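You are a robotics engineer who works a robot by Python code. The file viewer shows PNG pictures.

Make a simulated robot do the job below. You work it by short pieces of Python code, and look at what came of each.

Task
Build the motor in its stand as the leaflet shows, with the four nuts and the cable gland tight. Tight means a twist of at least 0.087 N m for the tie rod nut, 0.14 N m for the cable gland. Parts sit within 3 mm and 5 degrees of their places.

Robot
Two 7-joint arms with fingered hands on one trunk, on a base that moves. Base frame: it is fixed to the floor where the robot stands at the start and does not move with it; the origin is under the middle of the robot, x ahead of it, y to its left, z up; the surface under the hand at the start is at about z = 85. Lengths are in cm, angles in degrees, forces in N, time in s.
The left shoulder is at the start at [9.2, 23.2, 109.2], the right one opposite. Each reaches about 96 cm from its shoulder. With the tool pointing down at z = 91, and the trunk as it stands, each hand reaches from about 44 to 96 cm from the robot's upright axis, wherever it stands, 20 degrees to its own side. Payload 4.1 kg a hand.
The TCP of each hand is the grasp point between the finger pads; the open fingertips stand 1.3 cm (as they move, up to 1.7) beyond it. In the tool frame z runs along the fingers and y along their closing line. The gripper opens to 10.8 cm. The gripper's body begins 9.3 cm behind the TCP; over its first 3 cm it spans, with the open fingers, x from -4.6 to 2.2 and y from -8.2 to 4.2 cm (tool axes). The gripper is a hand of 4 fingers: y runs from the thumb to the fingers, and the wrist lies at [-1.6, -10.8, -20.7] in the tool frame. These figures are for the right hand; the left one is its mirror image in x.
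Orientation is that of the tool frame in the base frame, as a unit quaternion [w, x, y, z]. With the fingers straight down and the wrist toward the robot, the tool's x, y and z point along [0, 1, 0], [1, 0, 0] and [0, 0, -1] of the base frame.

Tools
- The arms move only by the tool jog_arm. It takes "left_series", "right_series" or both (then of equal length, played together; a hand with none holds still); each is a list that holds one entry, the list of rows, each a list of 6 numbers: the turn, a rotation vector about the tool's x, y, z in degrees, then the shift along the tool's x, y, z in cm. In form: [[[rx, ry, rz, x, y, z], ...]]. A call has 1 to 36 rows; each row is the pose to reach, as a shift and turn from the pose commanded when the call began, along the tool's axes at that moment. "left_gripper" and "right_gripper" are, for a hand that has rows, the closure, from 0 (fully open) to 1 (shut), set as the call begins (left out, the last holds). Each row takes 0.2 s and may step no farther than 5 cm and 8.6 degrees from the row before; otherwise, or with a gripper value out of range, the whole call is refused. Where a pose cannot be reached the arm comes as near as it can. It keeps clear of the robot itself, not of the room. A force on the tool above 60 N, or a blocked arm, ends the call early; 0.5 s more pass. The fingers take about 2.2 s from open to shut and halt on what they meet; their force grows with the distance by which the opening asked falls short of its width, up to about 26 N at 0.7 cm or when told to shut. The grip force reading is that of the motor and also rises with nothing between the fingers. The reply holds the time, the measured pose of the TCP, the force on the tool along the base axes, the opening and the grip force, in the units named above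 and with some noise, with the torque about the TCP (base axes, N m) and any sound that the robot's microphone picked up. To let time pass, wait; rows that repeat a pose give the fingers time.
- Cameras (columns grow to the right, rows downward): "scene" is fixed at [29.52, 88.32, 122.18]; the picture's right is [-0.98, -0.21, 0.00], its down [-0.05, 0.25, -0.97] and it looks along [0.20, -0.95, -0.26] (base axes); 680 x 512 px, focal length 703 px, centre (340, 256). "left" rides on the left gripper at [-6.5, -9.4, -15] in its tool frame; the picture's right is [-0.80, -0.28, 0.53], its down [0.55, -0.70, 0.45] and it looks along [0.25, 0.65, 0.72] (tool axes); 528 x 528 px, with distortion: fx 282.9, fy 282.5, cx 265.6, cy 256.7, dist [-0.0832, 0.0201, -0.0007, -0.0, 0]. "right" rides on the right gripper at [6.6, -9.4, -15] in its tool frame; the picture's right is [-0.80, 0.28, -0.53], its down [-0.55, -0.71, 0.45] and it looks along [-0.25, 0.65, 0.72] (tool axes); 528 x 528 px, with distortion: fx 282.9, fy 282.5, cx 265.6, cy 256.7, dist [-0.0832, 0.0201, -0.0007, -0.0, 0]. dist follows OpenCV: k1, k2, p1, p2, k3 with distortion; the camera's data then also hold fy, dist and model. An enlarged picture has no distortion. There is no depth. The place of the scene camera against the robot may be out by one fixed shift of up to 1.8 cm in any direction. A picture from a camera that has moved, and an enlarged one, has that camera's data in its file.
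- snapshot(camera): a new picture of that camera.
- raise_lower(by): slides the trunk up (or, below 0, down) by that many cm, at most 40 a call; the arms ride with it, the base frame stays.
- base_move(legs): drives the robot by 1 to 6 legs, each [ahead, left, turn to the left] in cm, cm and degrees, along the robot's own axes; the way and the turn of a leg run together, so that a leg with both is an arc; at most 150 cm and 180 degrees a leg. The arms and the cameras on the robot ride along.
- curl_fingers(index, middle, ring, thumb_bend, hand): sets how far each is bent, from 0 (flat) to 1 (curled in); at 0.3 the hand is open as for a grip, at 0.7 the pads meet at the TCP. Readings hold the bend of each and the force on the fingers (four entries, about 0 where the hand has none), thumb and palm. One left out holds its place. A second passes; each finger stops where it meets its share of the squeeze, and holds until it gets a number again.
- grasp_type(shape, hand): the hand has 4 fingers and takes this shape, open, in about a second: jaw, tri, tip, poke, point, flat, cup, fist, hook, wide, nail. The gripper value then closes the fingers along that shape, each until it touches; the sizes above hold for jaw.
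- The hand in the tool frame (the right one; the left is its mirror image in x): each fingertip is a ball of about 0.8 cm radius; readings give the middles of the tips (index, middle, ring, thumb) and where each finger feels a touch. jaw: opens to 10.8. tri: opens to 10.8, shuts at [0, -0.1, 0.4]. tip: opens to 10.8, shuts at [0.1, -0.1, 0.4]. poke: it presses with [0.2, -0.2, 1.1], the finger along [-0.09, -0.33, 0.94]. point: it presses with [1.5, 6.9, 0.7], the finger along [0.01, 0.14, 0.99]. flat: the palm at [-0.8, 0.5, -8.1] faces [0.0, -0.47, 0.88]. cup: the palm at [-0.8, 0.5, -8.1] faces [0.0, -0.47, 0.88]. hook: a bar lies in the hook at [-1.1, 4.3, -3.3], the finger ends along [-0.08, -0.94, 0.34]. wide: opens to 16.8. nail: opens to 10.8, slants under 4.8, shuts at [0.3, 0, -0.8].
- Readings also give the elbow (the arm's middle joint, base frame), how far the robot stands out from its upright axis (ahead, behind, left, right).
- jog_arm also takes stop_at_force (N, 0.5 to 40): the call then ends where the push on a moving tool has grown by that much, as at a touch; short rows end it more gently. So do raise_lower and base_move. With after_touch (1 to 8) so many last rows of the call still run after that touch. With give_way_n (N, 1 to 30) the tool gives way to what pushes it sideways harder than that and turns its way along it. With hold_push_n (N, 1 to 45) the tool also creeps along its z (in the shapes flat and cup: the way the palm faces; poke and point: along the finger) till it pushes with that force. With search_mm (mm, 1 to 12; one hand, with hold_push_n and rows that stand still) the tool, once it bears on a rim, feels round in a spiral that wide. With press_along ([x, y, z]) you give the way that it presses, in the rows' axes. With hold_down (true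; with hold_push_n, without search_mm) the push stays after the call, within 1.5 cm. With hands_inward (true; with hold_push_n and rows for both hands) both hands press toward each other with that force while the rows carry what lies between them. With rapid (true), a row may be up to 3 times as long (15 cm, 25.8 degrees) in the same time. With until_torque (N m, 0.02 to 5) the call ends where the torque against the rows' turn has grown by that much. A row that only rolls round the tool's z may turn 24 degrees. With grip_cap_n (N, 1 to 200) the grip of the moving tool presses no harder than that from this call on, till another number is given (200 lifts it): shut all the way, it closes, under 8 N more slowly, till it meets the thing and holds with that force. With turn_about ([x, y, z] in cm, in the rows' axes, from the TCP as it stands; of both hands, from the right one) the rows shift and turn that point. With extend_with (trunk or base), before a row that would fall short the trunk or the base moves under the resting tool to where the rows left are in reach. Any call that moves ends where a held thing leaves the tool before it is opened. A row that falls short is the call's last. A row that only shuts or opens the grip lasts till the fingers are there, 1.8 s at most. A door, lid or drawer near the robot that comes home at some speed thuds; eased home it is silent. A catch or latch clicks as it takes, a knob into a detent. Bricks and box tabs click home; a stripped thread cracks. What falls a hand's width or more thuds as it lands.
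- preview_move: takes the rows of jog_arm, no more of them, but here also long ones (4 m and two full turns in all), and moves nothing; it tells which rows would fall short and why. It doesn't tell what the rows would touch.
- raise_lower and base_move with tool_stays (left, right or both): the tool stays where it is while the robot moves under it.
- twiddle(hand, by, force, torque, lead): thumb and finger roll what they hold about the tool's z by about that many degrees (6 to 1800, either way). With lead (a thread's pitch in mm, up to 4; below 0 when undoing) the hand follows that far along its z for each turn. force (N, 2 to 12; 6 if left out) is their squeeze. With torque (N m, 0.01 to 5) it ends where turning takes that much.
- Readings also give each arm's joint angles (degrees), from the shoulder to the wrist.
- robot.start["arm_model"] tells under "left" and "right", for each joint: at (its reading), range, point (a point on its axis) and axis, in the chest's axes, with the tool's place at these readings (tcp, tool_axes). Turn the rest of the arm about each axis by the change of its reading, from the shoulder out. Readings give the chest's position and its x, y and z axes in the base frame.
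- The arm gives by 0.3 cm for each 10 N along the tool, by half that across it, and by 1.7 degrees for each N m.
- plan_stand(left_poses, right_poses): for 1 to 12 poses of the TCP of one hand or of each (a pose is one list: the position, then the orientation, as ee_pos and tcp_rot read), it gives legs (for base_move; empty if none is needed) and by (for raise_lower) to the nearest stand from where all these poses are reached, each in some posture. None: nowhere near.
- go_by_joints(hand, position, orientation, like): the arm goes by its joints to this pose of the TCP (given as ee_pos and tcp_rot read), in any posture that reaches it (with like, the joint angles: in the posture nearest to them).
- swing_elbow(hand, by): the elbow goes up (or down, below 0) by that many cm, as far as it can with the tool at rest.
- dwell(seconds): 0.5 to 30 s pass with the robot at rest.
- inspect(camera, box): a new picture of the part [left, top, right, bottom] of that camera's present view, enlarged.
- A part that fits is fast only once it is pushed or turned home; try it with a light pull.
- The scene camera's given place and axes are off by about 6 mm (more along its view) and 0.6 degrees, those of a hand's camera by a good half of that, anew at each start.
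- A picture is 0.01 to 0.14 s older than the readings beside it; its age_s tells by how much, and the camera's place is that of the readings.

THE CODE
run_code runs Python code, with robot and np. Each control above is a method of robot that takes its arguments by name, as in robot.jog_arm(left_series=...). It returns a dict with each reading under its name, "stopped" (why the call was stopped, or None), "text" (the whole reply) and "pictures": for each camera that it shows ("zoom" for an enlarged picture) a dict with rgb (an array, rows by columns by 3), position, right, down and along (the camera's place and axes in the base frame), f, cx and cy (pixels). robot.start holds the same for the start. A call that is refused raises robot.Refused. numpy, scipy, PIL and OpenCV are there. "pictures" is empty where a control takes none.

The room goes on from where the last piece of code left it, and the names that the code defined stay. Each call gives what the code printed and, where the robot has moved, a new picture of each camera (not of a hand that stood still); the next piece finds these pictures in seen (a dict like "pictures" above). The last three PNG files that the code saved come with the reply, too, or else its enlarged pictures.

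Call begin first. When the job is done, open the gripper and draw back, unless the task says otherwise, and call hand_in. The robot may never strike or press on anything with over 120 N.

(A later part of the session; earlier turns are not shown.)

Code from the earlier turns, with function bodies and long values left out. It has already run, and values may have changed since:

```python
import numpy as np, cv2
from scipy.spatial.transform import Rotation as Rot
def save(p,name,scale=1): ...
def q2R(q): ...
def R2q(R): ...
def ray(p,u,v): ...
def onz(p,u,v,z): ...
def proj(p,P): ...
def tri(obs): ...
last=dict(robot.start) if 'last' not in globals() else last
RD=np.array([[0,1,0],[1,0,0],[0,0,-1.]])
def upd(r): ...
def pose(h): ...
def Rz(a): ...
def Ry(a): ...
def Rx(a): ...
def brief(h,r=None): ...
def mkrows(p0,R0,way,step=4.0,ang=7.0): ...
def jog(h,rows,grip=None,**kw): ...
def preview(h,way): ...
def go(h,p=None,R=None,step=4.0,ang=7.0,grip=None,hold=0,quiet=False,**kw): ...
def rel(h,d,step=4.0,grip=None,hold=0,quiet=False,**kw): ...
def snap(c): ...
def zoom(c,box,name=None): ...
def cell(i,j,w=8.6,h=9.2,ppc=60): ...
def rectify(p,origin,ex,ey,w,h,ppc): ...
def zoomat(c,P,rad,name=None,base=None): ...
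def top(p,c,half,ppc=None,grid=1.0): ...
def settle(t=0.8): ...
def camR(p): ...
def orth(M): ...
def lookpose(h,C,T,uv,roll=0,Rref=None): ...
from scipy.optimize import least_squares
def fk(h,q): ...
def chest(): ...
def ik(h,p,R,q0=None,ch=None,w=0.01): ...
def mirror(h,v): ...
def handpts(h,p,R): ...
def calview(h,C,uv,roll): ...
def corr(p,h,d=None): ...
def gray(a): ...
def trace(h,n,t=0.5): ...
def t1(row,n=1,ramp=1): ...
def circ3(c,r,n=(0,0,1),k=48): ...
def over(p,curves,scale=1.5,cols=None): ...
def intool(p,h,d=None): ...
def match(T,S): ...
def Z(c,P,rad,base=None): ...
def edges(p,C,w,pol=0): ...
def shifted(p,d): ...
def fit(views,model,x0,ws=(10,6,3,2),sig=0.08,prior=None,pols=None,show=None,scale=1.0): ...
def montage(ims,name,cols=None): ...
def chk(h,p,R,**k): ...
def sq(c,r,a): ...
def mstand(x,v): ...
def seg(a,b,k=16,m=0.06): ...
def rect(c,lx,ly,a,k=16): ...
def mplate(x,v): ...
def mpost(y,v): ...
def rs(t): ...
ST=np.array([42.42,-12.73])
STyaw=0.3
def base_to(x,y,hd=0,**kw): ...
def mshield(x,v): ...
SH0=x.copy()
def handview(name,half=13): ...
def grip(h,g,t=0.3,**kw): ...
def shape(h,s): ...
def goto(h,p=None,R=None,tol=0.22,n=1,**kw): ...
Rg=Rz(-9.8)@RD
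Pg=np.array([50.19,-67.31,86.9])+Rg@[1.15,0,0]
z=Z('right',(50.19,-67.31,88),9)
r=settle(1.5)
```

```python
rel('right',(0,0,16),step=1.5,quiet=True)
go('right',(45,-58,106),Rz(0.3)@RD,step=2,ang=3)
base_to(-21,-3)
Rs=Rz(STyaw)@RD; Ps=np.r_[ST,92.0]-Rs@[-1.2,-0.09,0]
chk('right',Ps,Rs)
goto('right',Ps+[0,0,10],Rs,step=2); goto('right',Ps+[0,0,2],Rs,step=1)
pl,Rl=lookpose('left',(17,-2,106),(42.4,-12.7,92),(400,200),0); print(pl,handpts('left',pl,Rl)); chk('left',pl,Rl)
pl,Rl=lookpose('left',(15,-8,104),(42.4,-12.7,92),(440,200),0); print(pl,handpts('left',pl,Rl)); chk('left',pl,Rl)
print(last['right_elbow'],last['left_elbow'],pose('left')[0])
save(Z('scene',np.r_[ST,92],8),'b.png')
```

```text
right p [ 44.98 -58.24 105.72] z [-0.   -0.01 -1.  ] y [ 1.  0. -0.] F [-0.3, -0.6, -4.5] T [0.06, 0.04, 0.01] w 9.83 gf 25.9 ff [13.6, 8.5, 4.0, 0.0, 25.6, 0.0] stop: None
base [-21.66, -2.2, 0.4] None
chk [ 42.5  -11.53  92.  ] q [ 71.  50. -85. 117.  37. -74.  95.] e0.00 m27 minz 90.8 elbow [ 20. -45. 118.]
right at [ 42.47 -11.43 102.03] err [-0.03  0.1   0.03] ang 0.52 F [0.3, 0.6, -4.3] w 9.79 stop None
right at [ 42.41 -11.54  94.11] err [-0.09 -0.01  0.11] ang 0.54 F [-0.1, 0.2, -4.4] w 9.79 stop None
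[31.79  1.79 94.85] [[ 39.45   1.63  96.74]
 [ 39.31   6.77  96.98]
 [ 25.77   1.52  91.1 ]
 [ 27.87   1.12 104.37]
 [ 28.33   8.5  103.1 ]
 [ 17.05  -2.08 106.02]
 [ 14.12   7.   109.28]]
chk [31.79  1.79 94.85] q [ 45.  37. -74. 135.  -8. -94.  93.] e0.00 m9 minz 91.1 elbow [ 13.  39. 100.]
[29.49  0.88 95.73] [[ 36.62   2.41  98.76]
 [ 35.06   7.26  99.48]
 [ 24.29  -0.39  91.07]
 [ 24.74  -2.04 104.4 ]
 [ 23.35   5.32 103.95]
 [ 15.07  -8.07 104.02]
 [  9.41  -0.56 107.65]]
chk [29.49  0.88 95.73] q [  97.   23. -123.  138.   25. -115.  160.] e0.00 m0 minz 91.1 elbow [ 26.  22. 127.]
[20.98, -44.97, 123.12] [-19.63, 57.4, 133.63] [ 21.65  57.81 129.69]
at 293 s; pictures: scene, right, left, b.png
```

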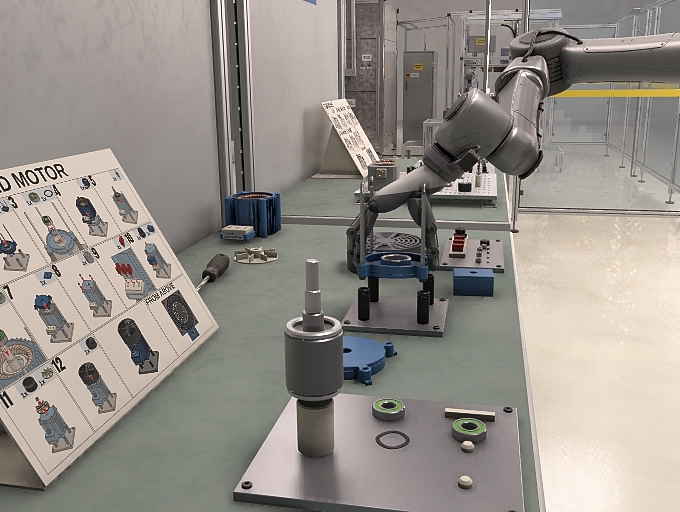

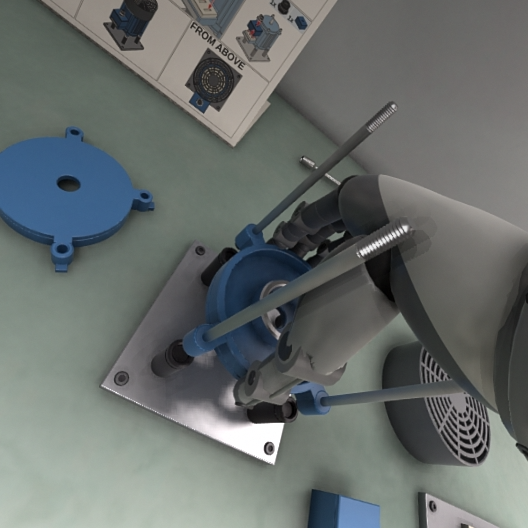

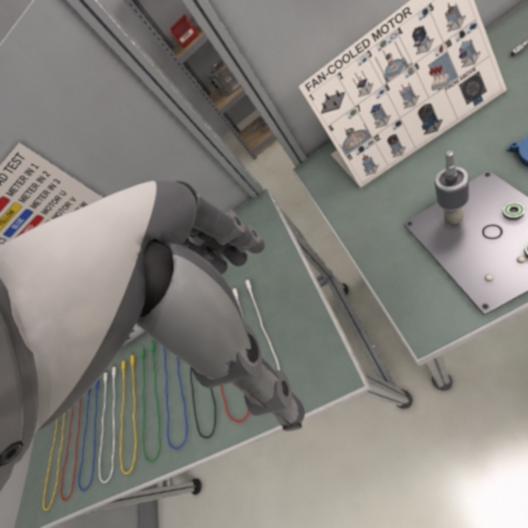

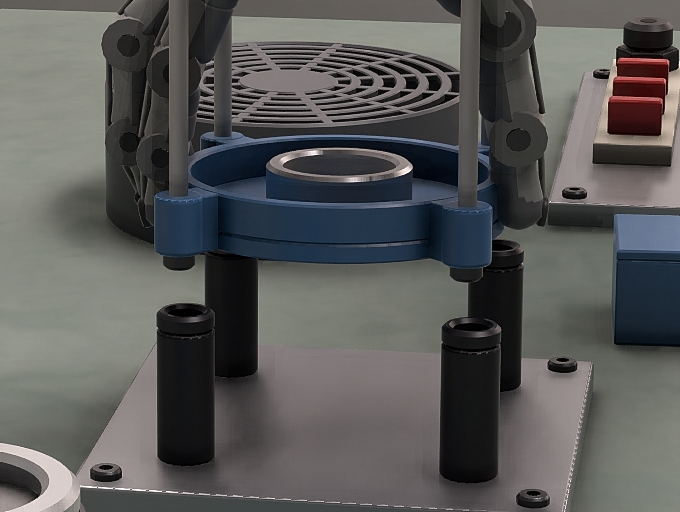

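```python
lib8=r'''
def sil(v,a,b,r,k=12):
    a=np.array(a,float);b=np.array(b,float); ax=(b-a)/np.linalg.norm(b-a); d=a-np.array(v['position']); d=d-ax*(d@ax); D=np.linalg.norm(d); d/=D
    n=np.cross(ax,d); s=min(r/D,0.9); c=np.sqrt(1-s*s)
    return [seg(a+r*(sg*n*c-d*s),b+r*(sg*n*c-d*s),k,0.0) for sg in (1,-1)]
def RT(x): return Rot.from_euler('xyz',x,degrees=True).as_matrix()
def full(c):
    z=corr(snap(c),c); z['cam']=c; return z
def mstandv(v,d=(0,0,0),posts=(0,1,2,3),edges_=(0,1,2,3)):
    c=np.r_[ST,86.07]+d; E=rect(c,14.87,14.87,STyaw); out=[E[i] for i in edges_]
    P=sq(c,6.12,STyaw)
    for k in posts: out+=sil(v,P[k]+[0,0,0.5],P[k]+[0,0,3.7],0.875,8)
    return out
def lock(v,posts=(0,1,2,3),edges_=(0,1,2,3),ws=(8,5,3,2)):
    fit([v],lambda x,vv: mstandv(vv,(0,0,0),posts,edges_),[0.],ws=ws,sig=0.12); print('lock',v.get('cam'),fit.shifts[0]); return shifted(v,fit.shifts[0])
'''
open('lib8.py','w').write(lib8); exec(lib8)
def mrods(x,v):
    R=RT(x[3:6]); out=[]; P=sq([0,0,0],6.12,0)
    ks={'right':[(0,0.5,9.8),(1,0.5,9.8),(2,0.5,4.5)],'scene':[(0,0.5,9.8),(1,0.5,9.8)]}[v['cam']]
    for k,a,b in ks: out+=sil(v,x[:3]+R@(P[k]+[0,0,a]),x[:3]+R@(P[k]+[0,0,b]),x[6])
    if v['cam']=='scene': out.append(x[:3]+circ3([0,0,0],2.2)@R.T)
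    return out
def shieldpose():
    vr=lock(Z('right',pose('right')[0]+[-2,2,-1],13),posts=(1,),edges_=(0,1)); vs=Z('scene',np.r_[ST,96],11)
    p,R=pose('right'); x0=np.r_[p+R@[-1.2,-0.09,-0.6],0,0,STyaw,0.29]
    x=fit([vr,vs],mrods,x0,ws=(14,8,4,2),sig=0.02,prior=[1,1,1,5,5,5,0.1])
    montage([over(v,mrods(x,v)+mstandv(v),1.3) for v in (vr,vs)],'a.png'); print('shield',x); return x
x=shieldpose()
```

```text
lock right [ 0.16 -0.01  0.02]
shield [ 42.64 -12.74  94.6    2.83   0.73   1.37   0.3 ]
at 293 s; pictures: a.png
```

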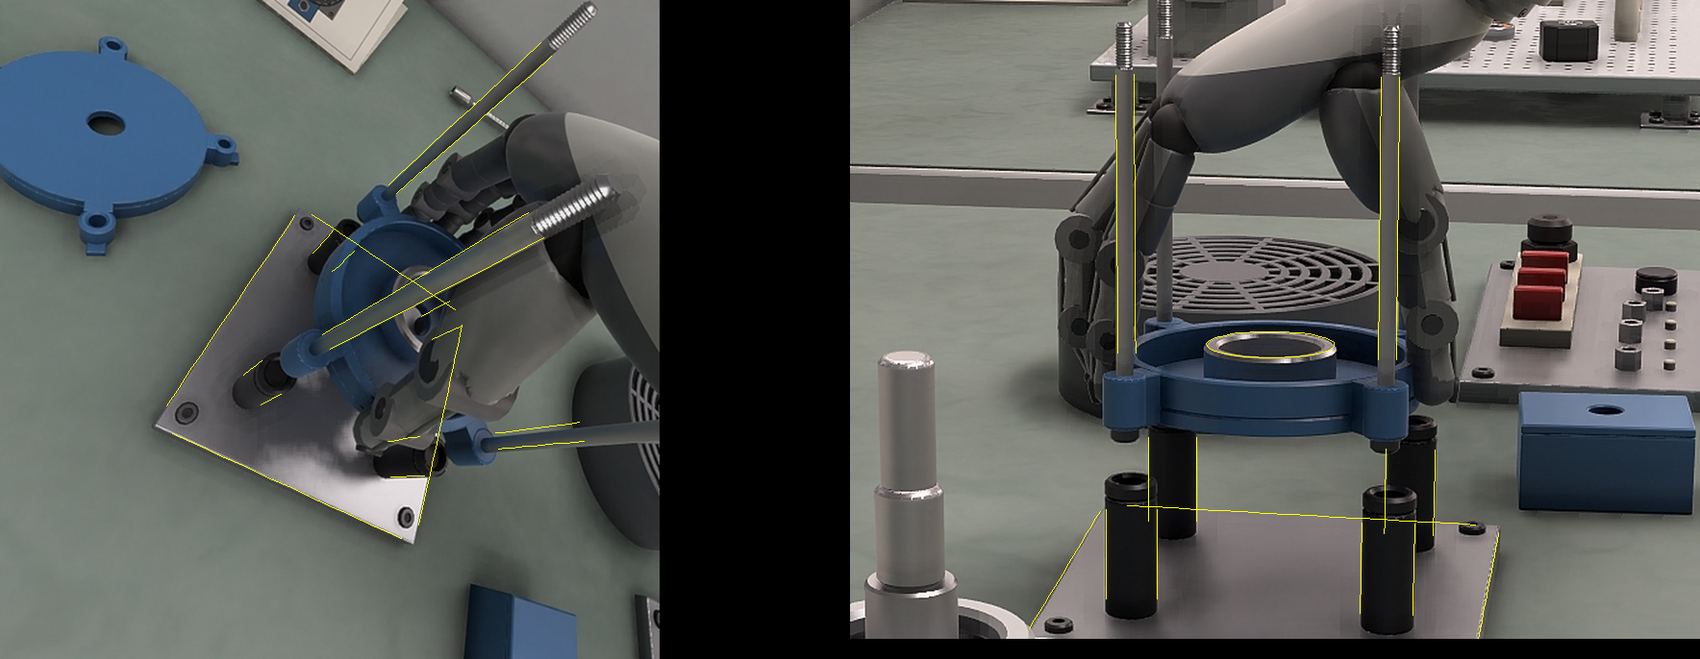

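```python
vr=lock(Z('right',pose('right')[0]+[-2,2,-1],13),posts=(1,),edges_=(0,1)); vs=Z('scene',np.r_[ST,96],11)
s_=1700/1768*1.3
pk=[(vr,0,11.5,593,6),(vr,1,11.5,607,182),(vr,0,0,388,195),(vr,1,0,316,347),(vr,2,0,487,442),(vs,0,11.5,1124-850,24),(vs,1,11.5,1392-850,28),(vs,0,0,1125-850,378),(vs,1,0,1388-850,387),(vs,3,0,1164-850,322)]
P4=sq([0,0,0],6.12,0)
def rs(x): return np.concatenate([proj(v,x[:3]+RT(x[3:6])@(P4[k]+[0,0,h]))-np.array([a,b])/s_ for v,k,h,a,b in pk])
s=least_squares(rs,x[:6]); print(s.x,s.fun)
x=fit([vr,vs],mrods,np.r_[s.x,0.3],ws=(4,3,2,2),sig=0.02,prior=[1,1,1,5,5,5,0.02]); print(x)
montage([over(v,mrods(x,v),1.2) for v in (vr,vs)],'a.png')
```

```text
lock right [ 0.16 -0.01  0.02]
[ 42.65 -12.66  94.48   2.92   0.51   1.16] [-4.63  3.69 -0.34  0.73 -2.22 -0.6   0.8  -1.84 -1.97 -0.11  0.88  1.76 -0.32  0.9   0.69 -5.72 -1.44 -6.15  0.13 -1.14]
[ 42.71 -12.76  94.59   2.81   0.64   1.65   0.3 ]
at 293 s; pictures: a.png
```

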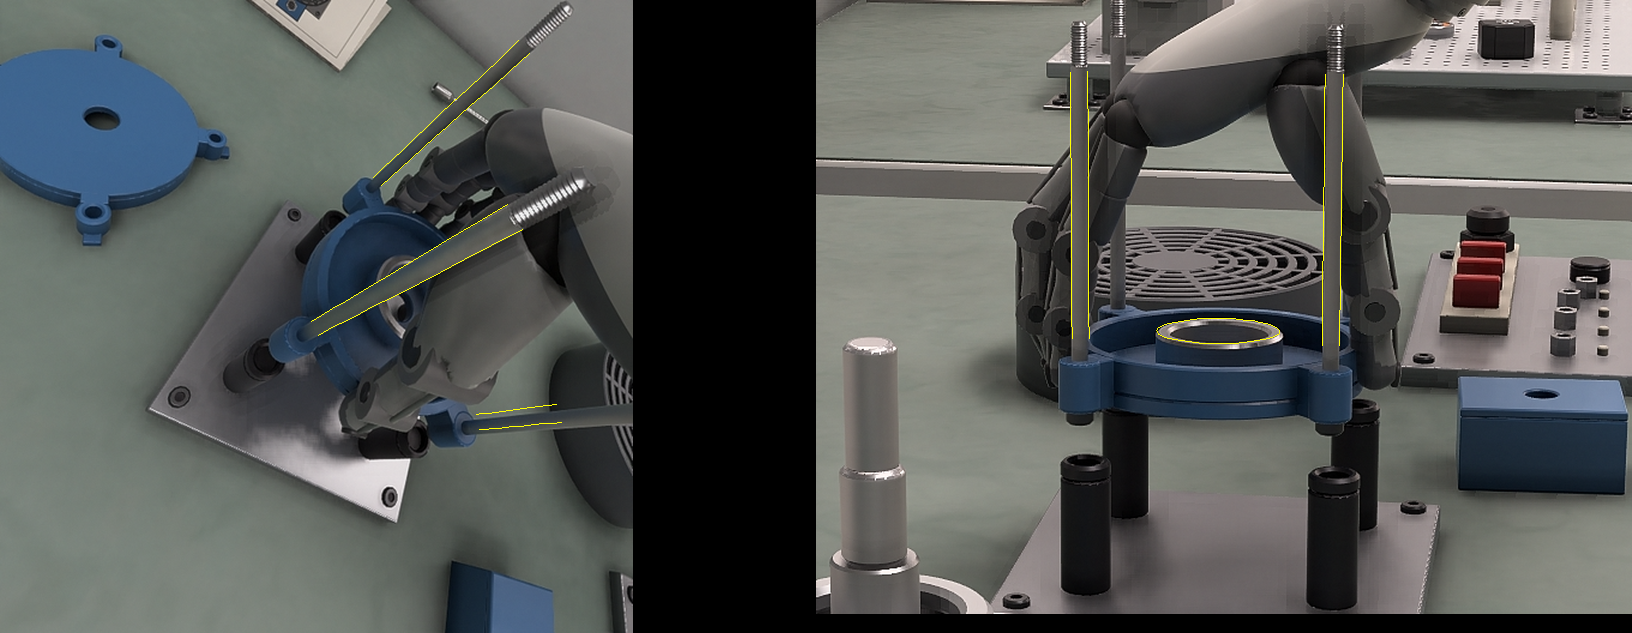

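```python
def carry(h,pobj,Robj,pt,Rt,**kw):
    p,R=pose(h); dR=Rt@Robj.T
    return go(h,np.array(pt)+dR@(p-np.array(pobj)),dR@R,**kw)
xs=np.array([42.66,-12.7,94.5,2.85,0.55,1.2])
carry('right',xs[:3],RT(xs[3:6]),np.r_[ST,93.4],Rz(STyaw),step=0.3,ang=0.8,stop_at_force=4); settle()
vr=lock(Z('right',pose('right')[0]+[-2,2,-1],13),posts=(1,),edges_=(0,1)); vs=Z('scene',np.r_[ST,96],11)
x=fit([vr,vs],mrods,np.r_[ST,93.4,0,0,STyaw,0.3],ws=(8,5,3,2),sig=0.02,prior=[1,1,1,5,5,5,0.02]); print(x)
montage([over(vr,mrods(x,vr),1.2),Z('scene',np.r_[ST,91],5)],'a.png')
```

```text
right p [ 42.29 -11.63  92.8 ] z [ 0.01 -0.05 -1.  ] y [ 1.   -0.01  0.01] F [0.0, 0.5, -4.9] T [0.03, 0.01, 0.02] w 9.79 gf 26.0 ff [13.3, 8.4, 3.7, 0.0, 25.3, 0.1] stop: None
lock right [ 0.21 -0.03  0.03]
[ 42.31 -12.73  93.66   0.18   0.45   0.15   0.3 ]
at 295 s; pictures: scene, right, a.png
```

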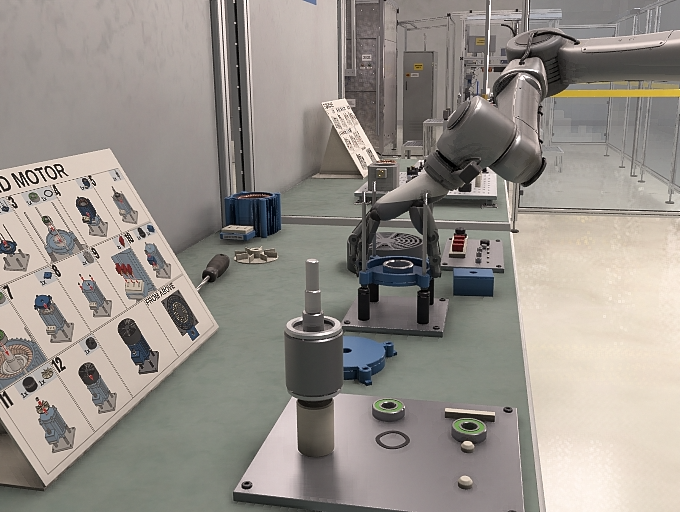

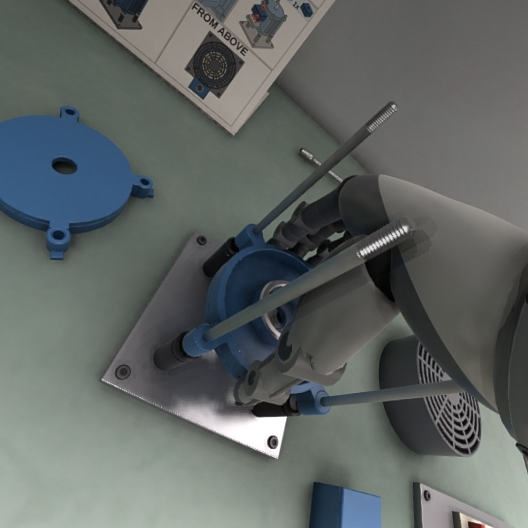

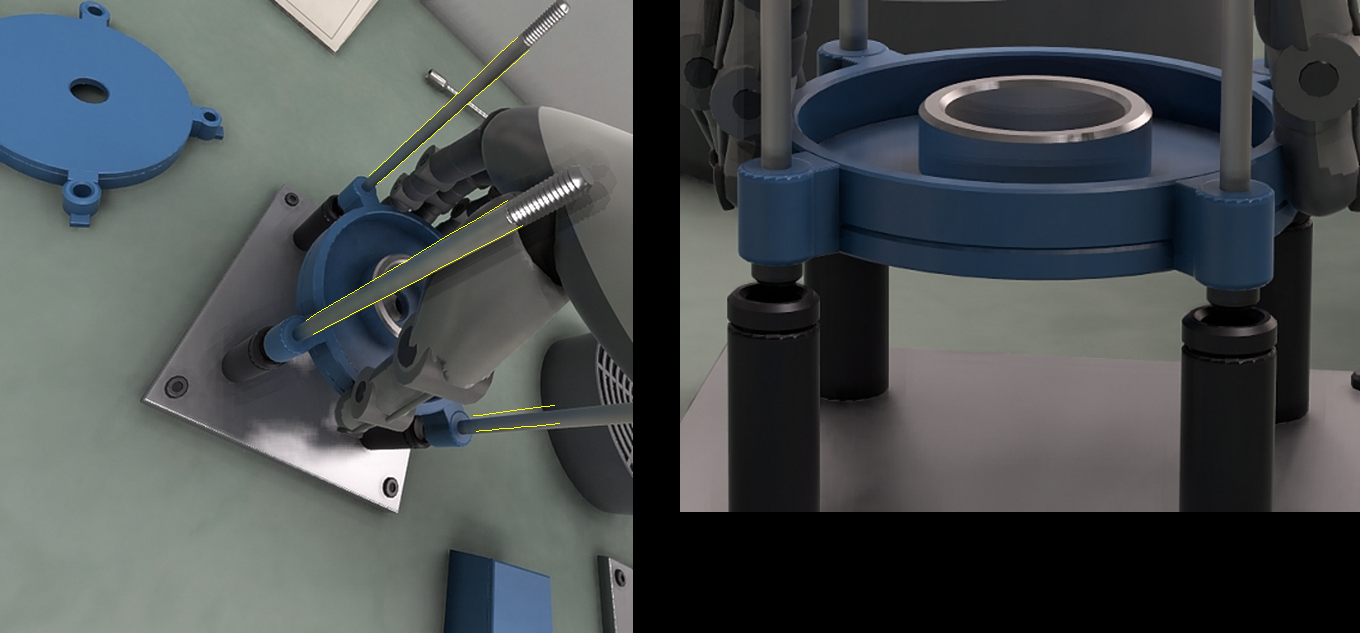

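```python
def force(h,t=1.5):
    r=settle(t); print(h,'p',pose(h)[0],'Fmean',r[h+'_wrist_force'],'T',r[h+'_torque'],'ff',r[h+'_finger forces'],'w',r[h+'_gripper_width']); return np.array(r[h+'_wrist_force'])
r=rel('right',(0.08,0,-1.5),step=0.1,stop_at_force=7); force('right')
montage([Z('scene',np.r_[ST,91],5),Z('right',np.r_[ST+[-3,1],91],7)],'a.png')
```

```text
right p [ 42.31 -11.55  92.11] z [ 0.02 -0.05 -1.  ] y [ 1.   -0.01  0.02] F [-1.3, 0.8, -1.7] T [0.09, -0.01, 0.06] w 9.73 gf 25.8 ff [13.2, 8.6, 3.9, 0.0, 25.7, 0.0] stop: stopped in row 13 (right hand): the force on the tool changed by as much as was asked; the commanded pose now lies on the row's line, as far along as the tool got
right p [ 42.31 -11.54  92.11] Fmean [-0.5, 1.8, -1.8] T [0.06, 0.0, 0.04] ff [13.1, 8.3, 4.1, 0.1, 26.1, 0.1] w 9.73
at 300 s; pictures: scene, right, a.png
```

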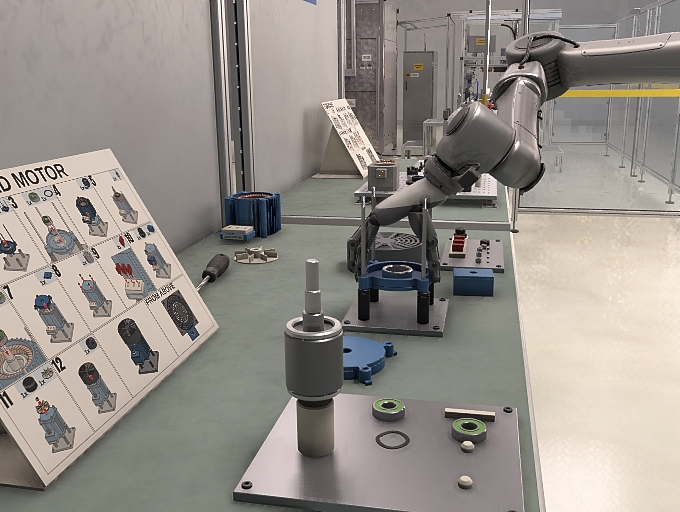

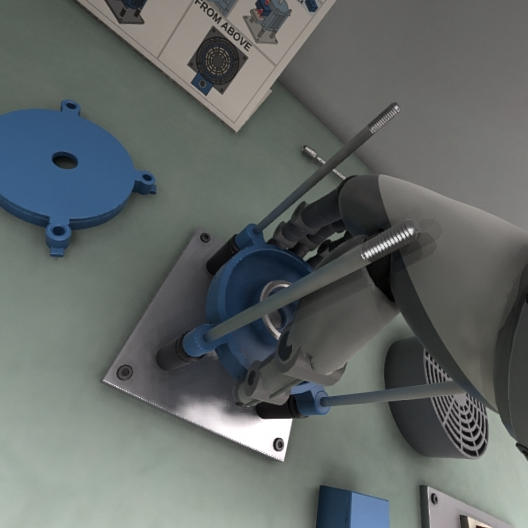

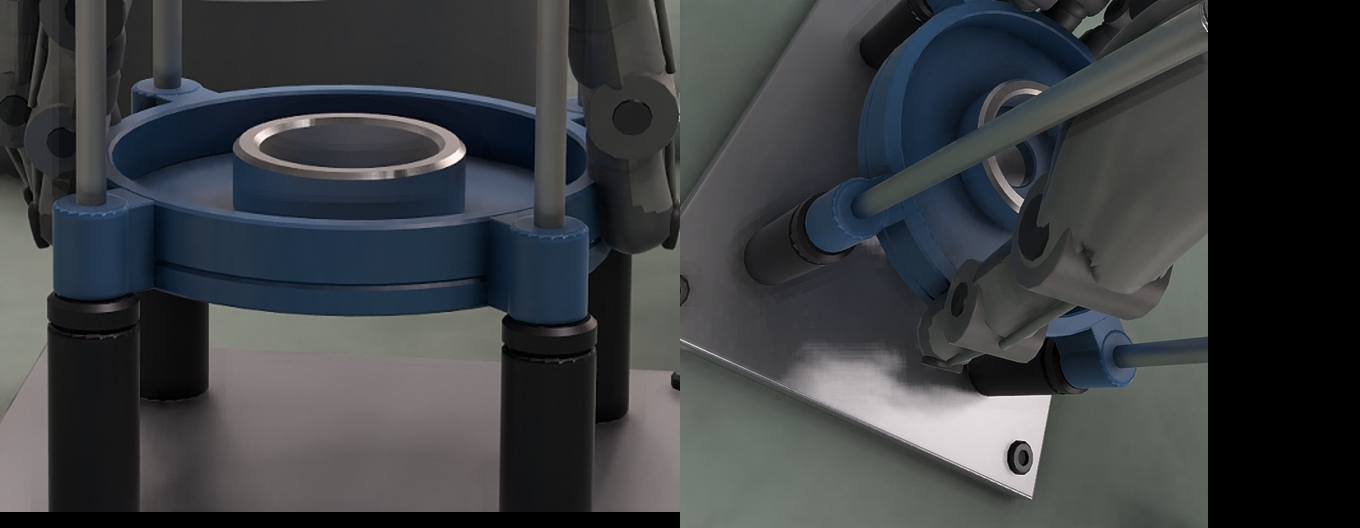

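```python
grip('right',0.27,0.8)
r=go('right',Ps+[0,0,1.0],Rs,step=0.3,ang=0.8,stop_at_force=3)
if not r['stopped']: r=go('right',Ps+[0,0,17],Rs,step=0.6,stop_at_force=3)
settle()
goto('right',(44,-24,112),RD)
v1=lock(Z('right',np.r_[ST,93],10),posts=(),edges_=(0,1,2,3)); vs=Z('scene',np.r_[ST,98],10)
def mseat(x,v): return [circ3(x[:3],x[3]),circ3([x[0],x[1],x[2]],x[4])]
x=fit([v1,vs],mseat,[42.42,-12.73,92.75,2.1,4.69],ws=(5,3,2),sig=0.02); print(x)
tops=lambda x,v:[circ3(P,0.24,k=10) for P in sq(x[:3],x[3],x[4])]
y=fit([v1,vs],tops,[42.42,-12.73,104.3,6.12,0.3],ws=(5,3,2),sig=0.02); print(y)
montage([over(v,mseat(x,v)+tops(y,v),1.2) for v in (v1,vs)],'a.png')
```

```text
grip 0.27 w 12.36 gf 0.2 ff [0.0, 0.1, 0.0, 0.0, 0.0, 0.1] tips [[0.91, 6.89, -0.2], [-0.85, 6.94, 0.02], [-2.77, 6.91, -0.35], [-0.84, -6.77, -0.26]] F [0.1, 0.0, -0.1]
right p [ 42.56 -11.6   92.89] z [-0.  0. -1.] y [ 1.    0.01 -0.  ] F [-1.1, 0.2, -0.5] T [0.0, -0.01, -0.01] w 12.36 gf 0.0 ff [0.1, 0.1, 0.1, 0.0, 0.1, 0.0] stop: None
right p [ 42.46 -11.35 109.1 ] z [-0. -0. -1.] y [ 1.  0. -0.] F [-0.6, 0.7, -1.0] T [0.01, 0.01, 0.02] w 12.36 gf 0.0 ff [0.0, 0.0, 0.0, 0.1, 0.0, 0.0] stop: None
right at [ 43.94 -24.2  112.19] err [-0.06 -0.2   0.19] ang 0.20 F [0.0, 0.5, 0.8] w 12.36 stop None
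lock right [ 0.07 -0.14  0.1 ]
[ 42.36 -12.78  92.77   2.25   4.69]
[ 42.4  -12.75 104.32   6.2    0.49]
at 313 s; pictures: scene, right, a.png
```

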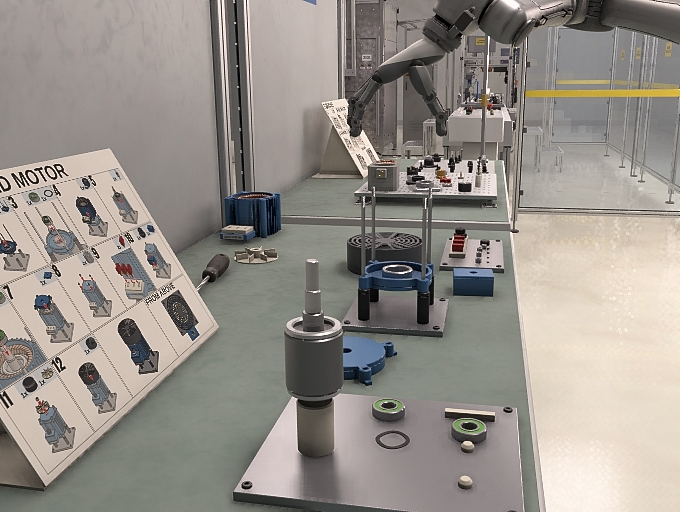

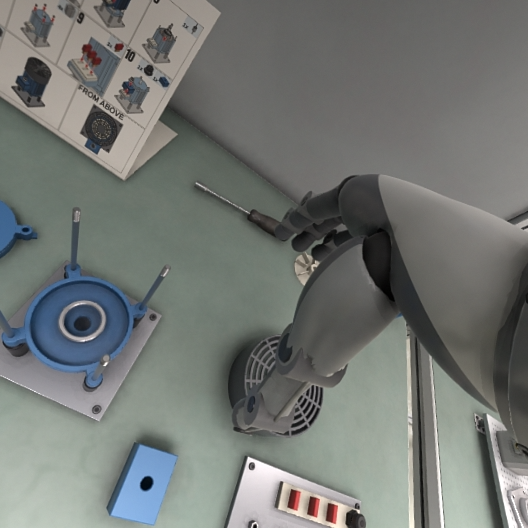

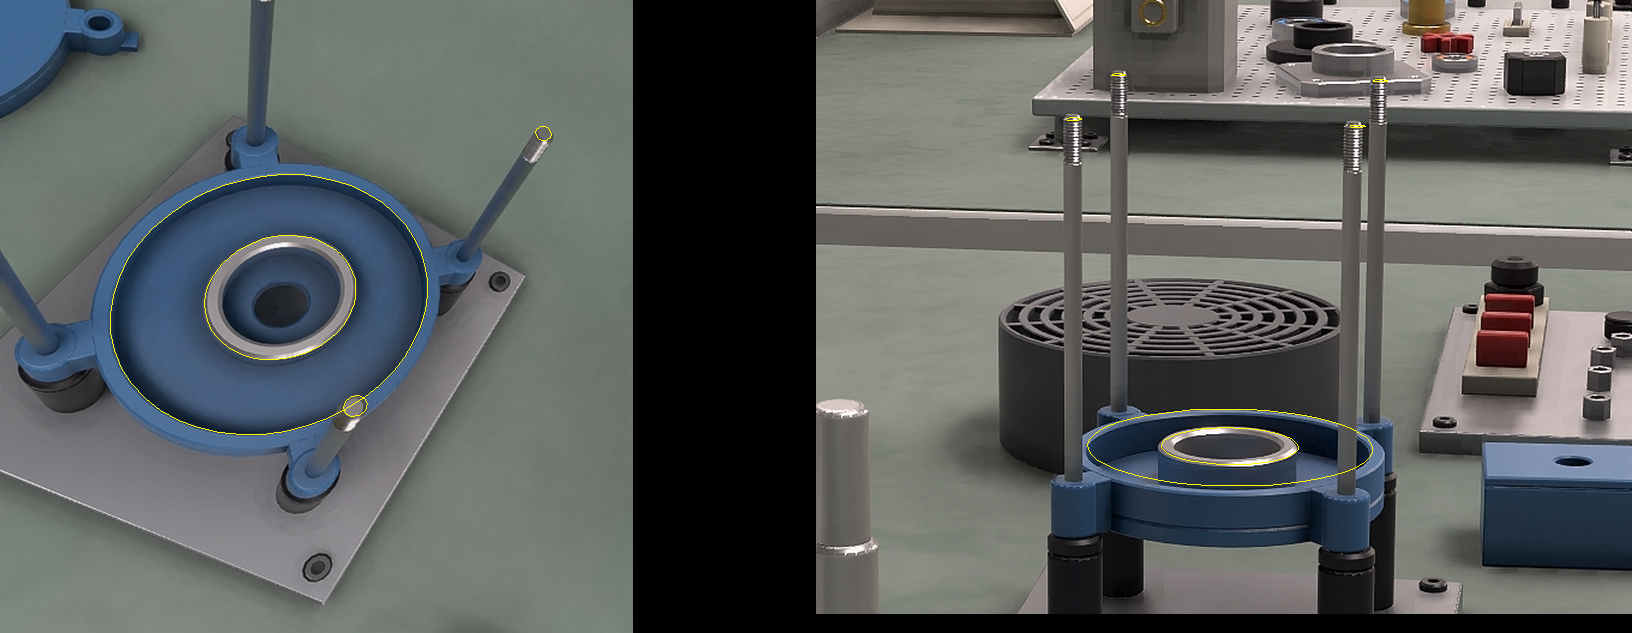

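```python
go('left',(22,38,125),RD,quiet=True)
shape('right','nail')
go('right',(36,-20,116),RD,quiet=True)
base_to(-26,28)
TV=[]; T1=np.array([37,21,87.])
for p,R in [((36,8,104),RD),((32,12,102),Rz(-25)@RD),((48,10,110),Rz(35)@RD)]:
    if chk('right',p,R):
        go('right',p,R,quiet=True); settle(1); TV.append(Z('right',T1,11))
montage([top(v,(37,21,86.1),11,30) for v in TV],'a.png')
save(Z('scene',(37,21,87),8),'b.png',1.4); save(Z('scene',(46,26,96),12),'c.png',1.4)
```

```text
base [-25.86, 27.38, -0.6] None
chk [ 36   8 104] q [ 80.  69. -81. 129.  52. -72.  86.] e0.00 m15 minz 102.8 elbow [  9. -24. 128.]
chk [ 32  12 102] q [ 96.  58. -99. 133.  56. -85. 125.] e0.00 m11 minz 100.8 elbow [ 14. -17. 133.]
chk [ 48  10 110] q [ 82.  59. -70.  97.  82. -57.  24.] e0.00 m47 minz 108.8 elbow [ 13. -19. 128.]
at 329 s; pictures: scene, right, left, a.png, b.png, c.png
```

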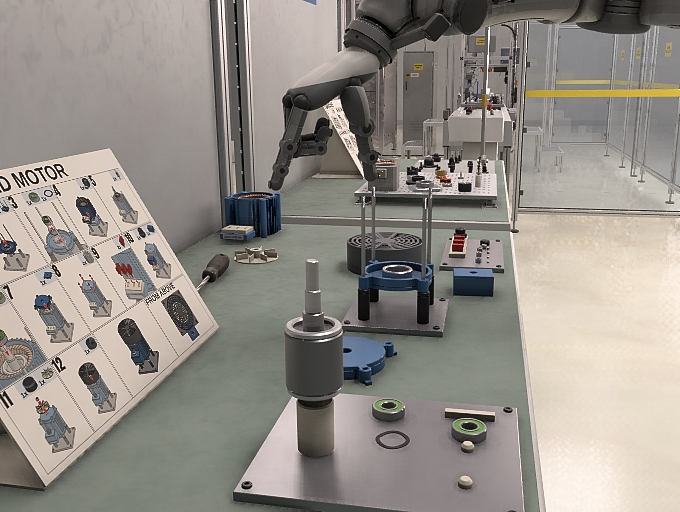

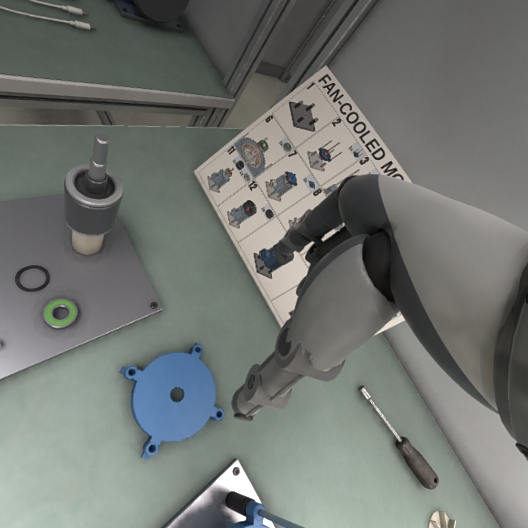

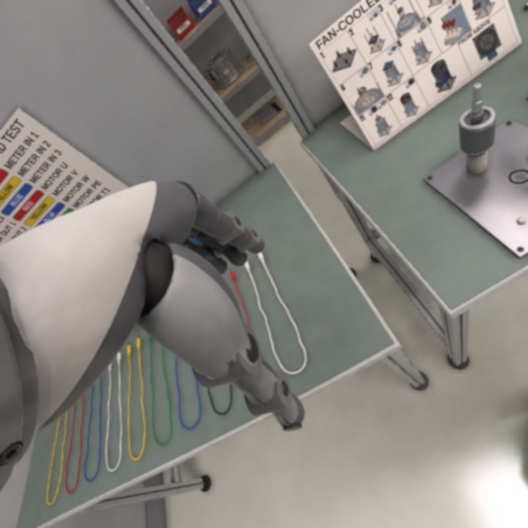

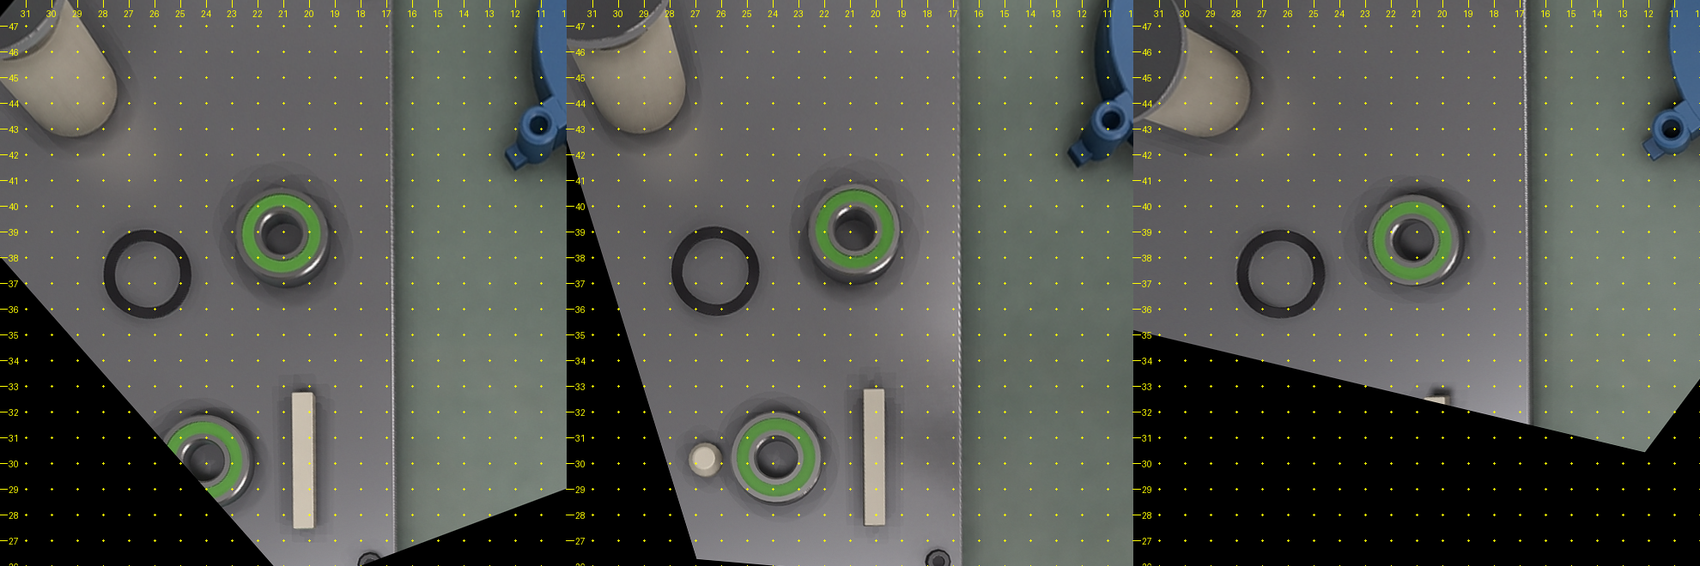

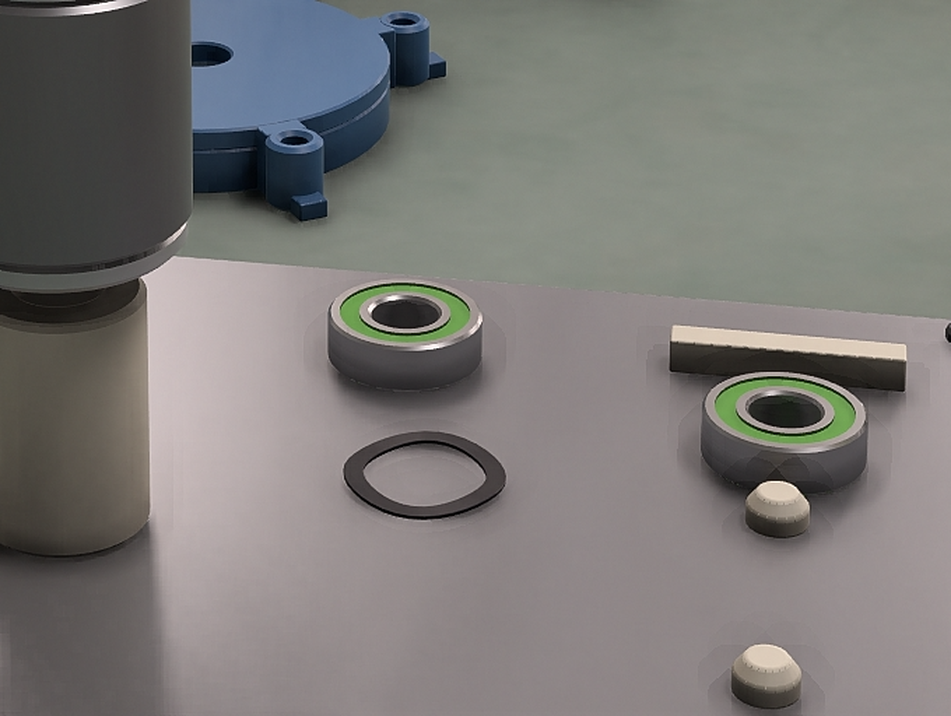

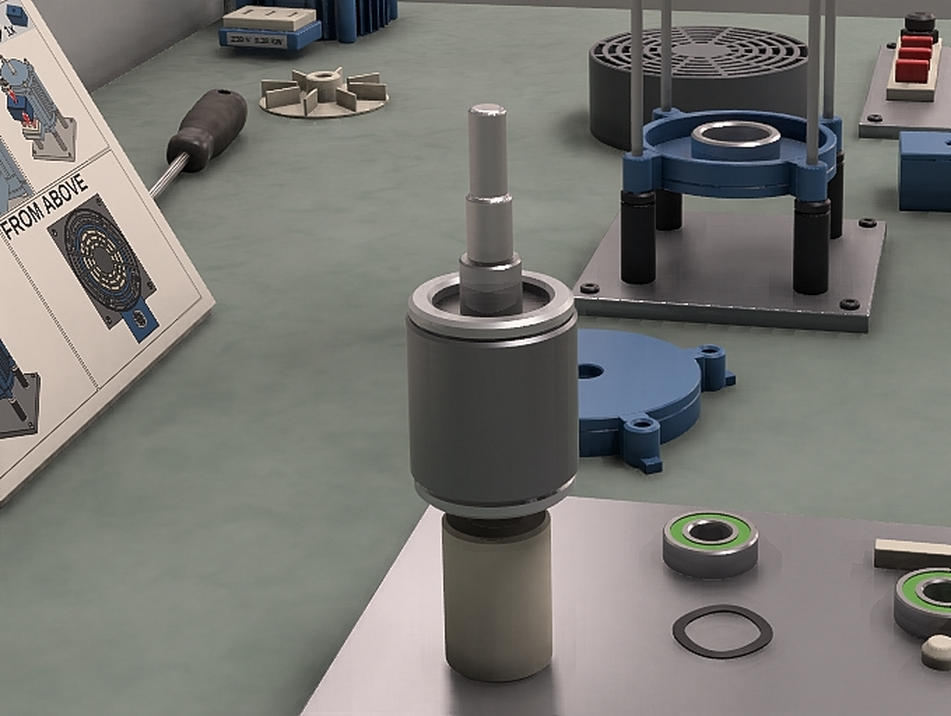

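```python
ring=lambda x,v:[circ3(x[:3],x[3]),circ3(x[:3],x[4])]
W0=fit(TV,ring,[37.4,26.25,86.2,1.7,1.27],ws=(5,3,2)); print('washer',W0,fit.shifts.mean(0))
B1=fit(TV,ring,[38.55,20.85,87.15,1.5,1.0],ws=(5,3,2)); print('b1',B1)
B2=fit(TV[:2],ring,[30.05,23.85,87.15,1.5,1.0],ws=(5,3,2),prior=[1,1,.1,1,1]); print('b2',B2)
Rw=Rz(-40)@RD@Ry(-8)
for b in [(-26,27),(-26,40),(-26,50),(-30,55)]:
    for z in [87,110]:
        q,e,m,pts=ik('right',(37.4,26.25,z),Rw,ch=(b[0],b[1],121.8)); print(b,z,q.round(),round(e,2),round(m),pts[3].round())
Ri=Rz(0)@RD@Ry(-8)
for b in [(-21,-3),(-24,5)]:
    for z in [93,110]:
        q,e,m,pts=ik('right',(42.4,-12.7,z),Ri,ch=(b[0],b[1],121.8)); print(b,z,q.round(),round(e,2),round(m),pts[3].round())
```

```text
washer [37.36 26.23 86.24  1.71  1.28] [ 0.  0. -0.]
b1 [38.48 20.74 87.26  1.59  0.88]
b2 [30.06 23.91 87.14  1.58  0.93]
(-26, 27) 87 [  92.   20. -107.   94.   68.  -87.  136.] 0.0 28 [ 21.   5. 124.]
(-26, 27) 110 [ 121.   28. -108.  100.   94.  -85.  126.] 0.0 30 [ 16.   6. 144.]
(-26, 40) 87 [  85.   38. -105.  107.   57.  -88.  132.] 0.0 27 [ 19.   5. 123.]
(-26, 40) 110 [ 116.   46. -108.  113.   84.  -86.  123.] 0.0 29 [ 14.   6. 143.]
(-26, 50) 87 [  77.   51. -100.  111.   49.  -87.  124.] 0.0 28 [ 15.   7. 122.]
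(-26, 50) 110 [ 110.   60. -107.  118.   76.  -87.  116.] 0.0 26 [ 11.   7. 141.]
(-30, 55) 87 [ 73.  54. -95. 103.  47. -83. 114.] 0.0 32 [ 10.   9. 120.]
(-30, 55) 110 [ 105.   63. -104.  110.   72.  -85.  106.] 0.0 30 [  7.  10. 138.]
(-21, -3) 93 [ 80.  46. -94. 116.  41. -79.  96.] 0.0 28 [ 22. -43. 122.]
(-21, -3) 110 [103.  53. -95. 121.  64. -77.  92.] 0.0 23 [ 20. -43. 137.]
(-24, 5) 93 [ 72.  55. -86. 114.  39. -74.  85.] 0.0 30 [ 16. -41. 120.]
(-24, 5) 110 [ 96.  62. -90. 118.  62. -74.  81.] 0.0 26 [ 14. -41. 135.]
at 329 s; pictures: none, as the robot has not moved
```

```python
grip('right',0.585)
def tipmid(h='right',n=1):
    t=np.array(last[h+'_fingertips']); return (t[0]+t[3])/2
go('right',(36,20,112),Rw,quiet=True)
Pw=np.r_[W0[:2],86.07]; m=np.array([0.0,-0.08,0.3])
goto('right',Pw-Rw@m+[0,0,12],Rw,step=2)
r=go('right',Pw-Rw@m+[0,0,1.5],Rw,step=0.7,stop_at_force=3); goto('right',Pw-Rw@m+[0,0,1.5],Rw)
def tipsov(v,h='right'):
    p,R=pose(h); T=p+np.array(last[h+'_fingertips'])@R.T
    return [circ3(t,0.8,t-v['position']) for t in T[[0,3]]]
a=Z('right',Pw,5); b=Z('scene',Pw+[0,0,2],5)
montage([over(v,tipsov(v)+[circ3(W0[:3],1.71)],1.3) for v in (a,b)],'a.png')
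```

```text
grip 0.585 w 4.57 gf 0.0 ff [0.0, 0.0, 0.0, 0.0, 0.0, 0.0] tips [[-0.01, 3.05, -0.72], [-0.97, -0.39, -5.12], [-2.72, -0.79, -6.05], [-0.1, -3.09, -0.88]] F [-0.1, 0.5, -0.8]
right at [37.44 26.12 98.5 ] err [-0.01 -0.09  0.13] ang 0.33 F [0.0, -0.6, 0.0] w 4.57 stop None
right p [37.53 26.39 87.78] z [-0.09 -0.11 -0.99] y [ 0.76 -0.65 -0.  ] F [0.1, -0.6, 0.8] T [-0.01, 0.02, 0.02] w 4.57 gf 0.1 ff [0.0, 0.0, 0.0, 0.0, 0.0, 0.1] stop: None
right at [37.31 26.27 87.88] err [-0.14  0.06  0.01] ang 0.36 F [0.4, -0.7, -1.1] w 4.57 stop None
at 345 s; pictures: scene, right, a.png
```

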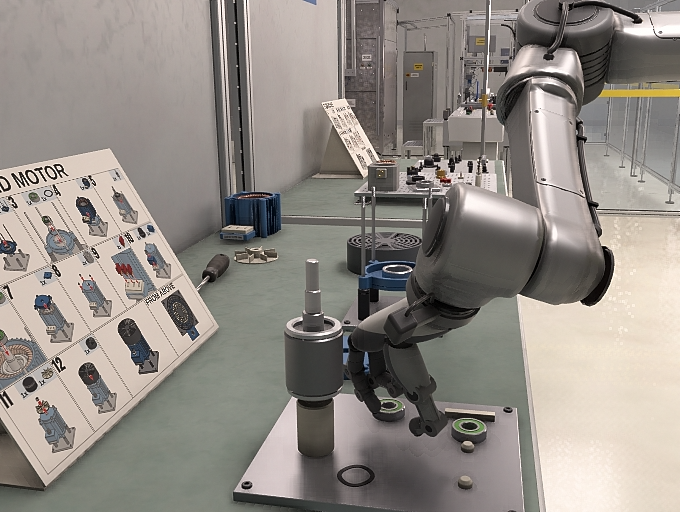

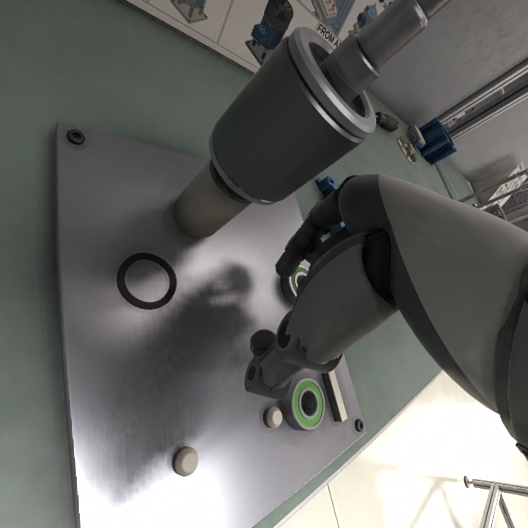

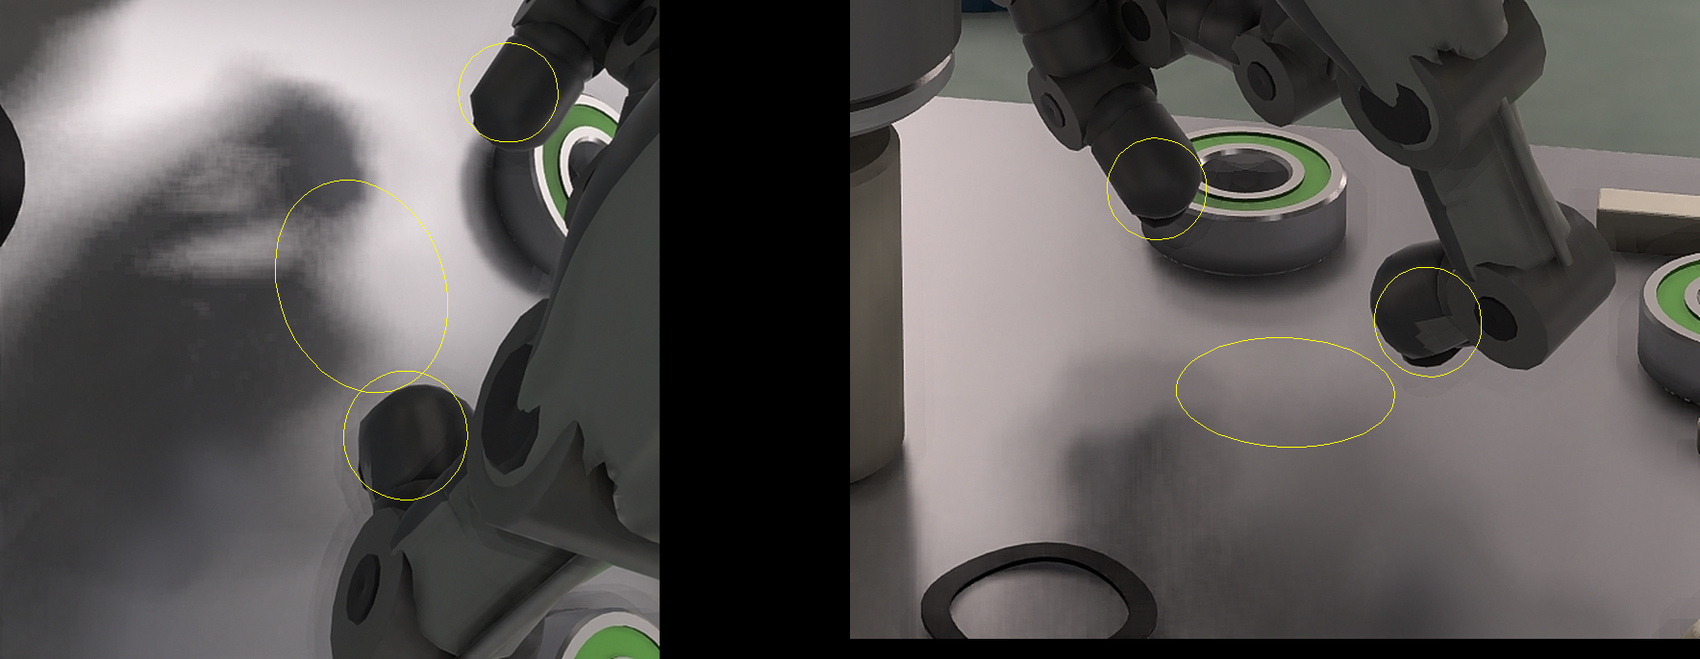

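```python
for i in range(3):
    v=full('right'); P=onz(v,147,281,86.24); a=Z('right',P,3.5)
    W1=fit([a],ring,np.r_[P,1.71,1.28],ws=(20,10,5,3),sig=0.001,prior=[2,2,0.01,0.1,0.1]); print(last['clock'],W1); settle(2)
b=Z('scene',W1[:3]+[0,0,1],4)
montage([over(a,ring(W1,a),1.2),over(b,ring(W1,b),1.2)],'a.png')
print(last['text'])
```

```text
345.2 [39.64 33.33 86.24  1.71  1.27]
347.2 [39.64 33.34 86.24  1.7   1.27]
349.2 [39.64 33.33 86.24  1.7   1.27]
clock: 351.2
left_ee_pos: [18.51, 66.94, 125.27]
left_tcp_rot: [-0.001, 0.712, 0.702, -0.001]
left_wrist_force: [-0.3, -0.1, 0.0]
left_mean force: [0.02, -0.08, -0.11]
left_torque: [0.01, -0.02, -0.01]
left_gripper_width: 10.78
left_grip_force: 0.1
left_shape: jaw
left_bend: [0.3, 0.3, 0.3, 0.3]
left_finger forces: [0.1, 0.0, 0.0, 0.1, 0.0, 0.0]
left_fingertips: [[-0.94, 6.11, 0.38], [0.94, 6.17, 0.43], [2.81, 6.12, 0.02], [0.75, -6.16, 0.19]]
left_joint angles: [105.6, 116.5, -72.5, 140.3, 99.2, -75.0, 49.7]
left_elbow: [-19.87, 87.27, 135.95]
right_ee_pos: [37.31, 26.28, 87.88]
right_tcp_rot: [0.028, 0.903, 0.424, -0.064]
right_wrist_force: [0.9, 1.0, 0.3]
right_mean force: [-0.23, 0.18, 0.08]
right_torque: [-0.01, -0.01, 0.02]
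right_gripper_width: 4.57
right_grip_force: 0.1
right_shape: nail
right_bend: [0.59, 0.93, 0.95, 0.3]
right_finger forces: [0.0, 0.0, 0.0, 0.0, 0.0, 0.0]
right_fingertips: [[-0.01, 3.05, -0.72], [-0.97, -0.39, -5.12], [-2.72, -0.79, -6.05], [-0.1, -3.09, -0.88]]
right_joint angles: [91.0, 21.9, -103.5, 97.4, 66.6, -90.8, 135.5]
right_elbow: [21.51, 3.96, 123.67]
trunk travel left (down, up): [-72.4, 21.6]
robot x, y, heading: [-25.86, 27.38, -0.6]
stands out: [69.4, 28.9, 68.1, 31.4]
chest position: [-25.39, 27.82, 121.64]
chest axes: [[1.0, -0.0065, -0.0034], [0.0065, 1.0, -0.0019], [0.0034, 0.0019, 1.0]]
at 351 s; pictures: scene, a.png
```

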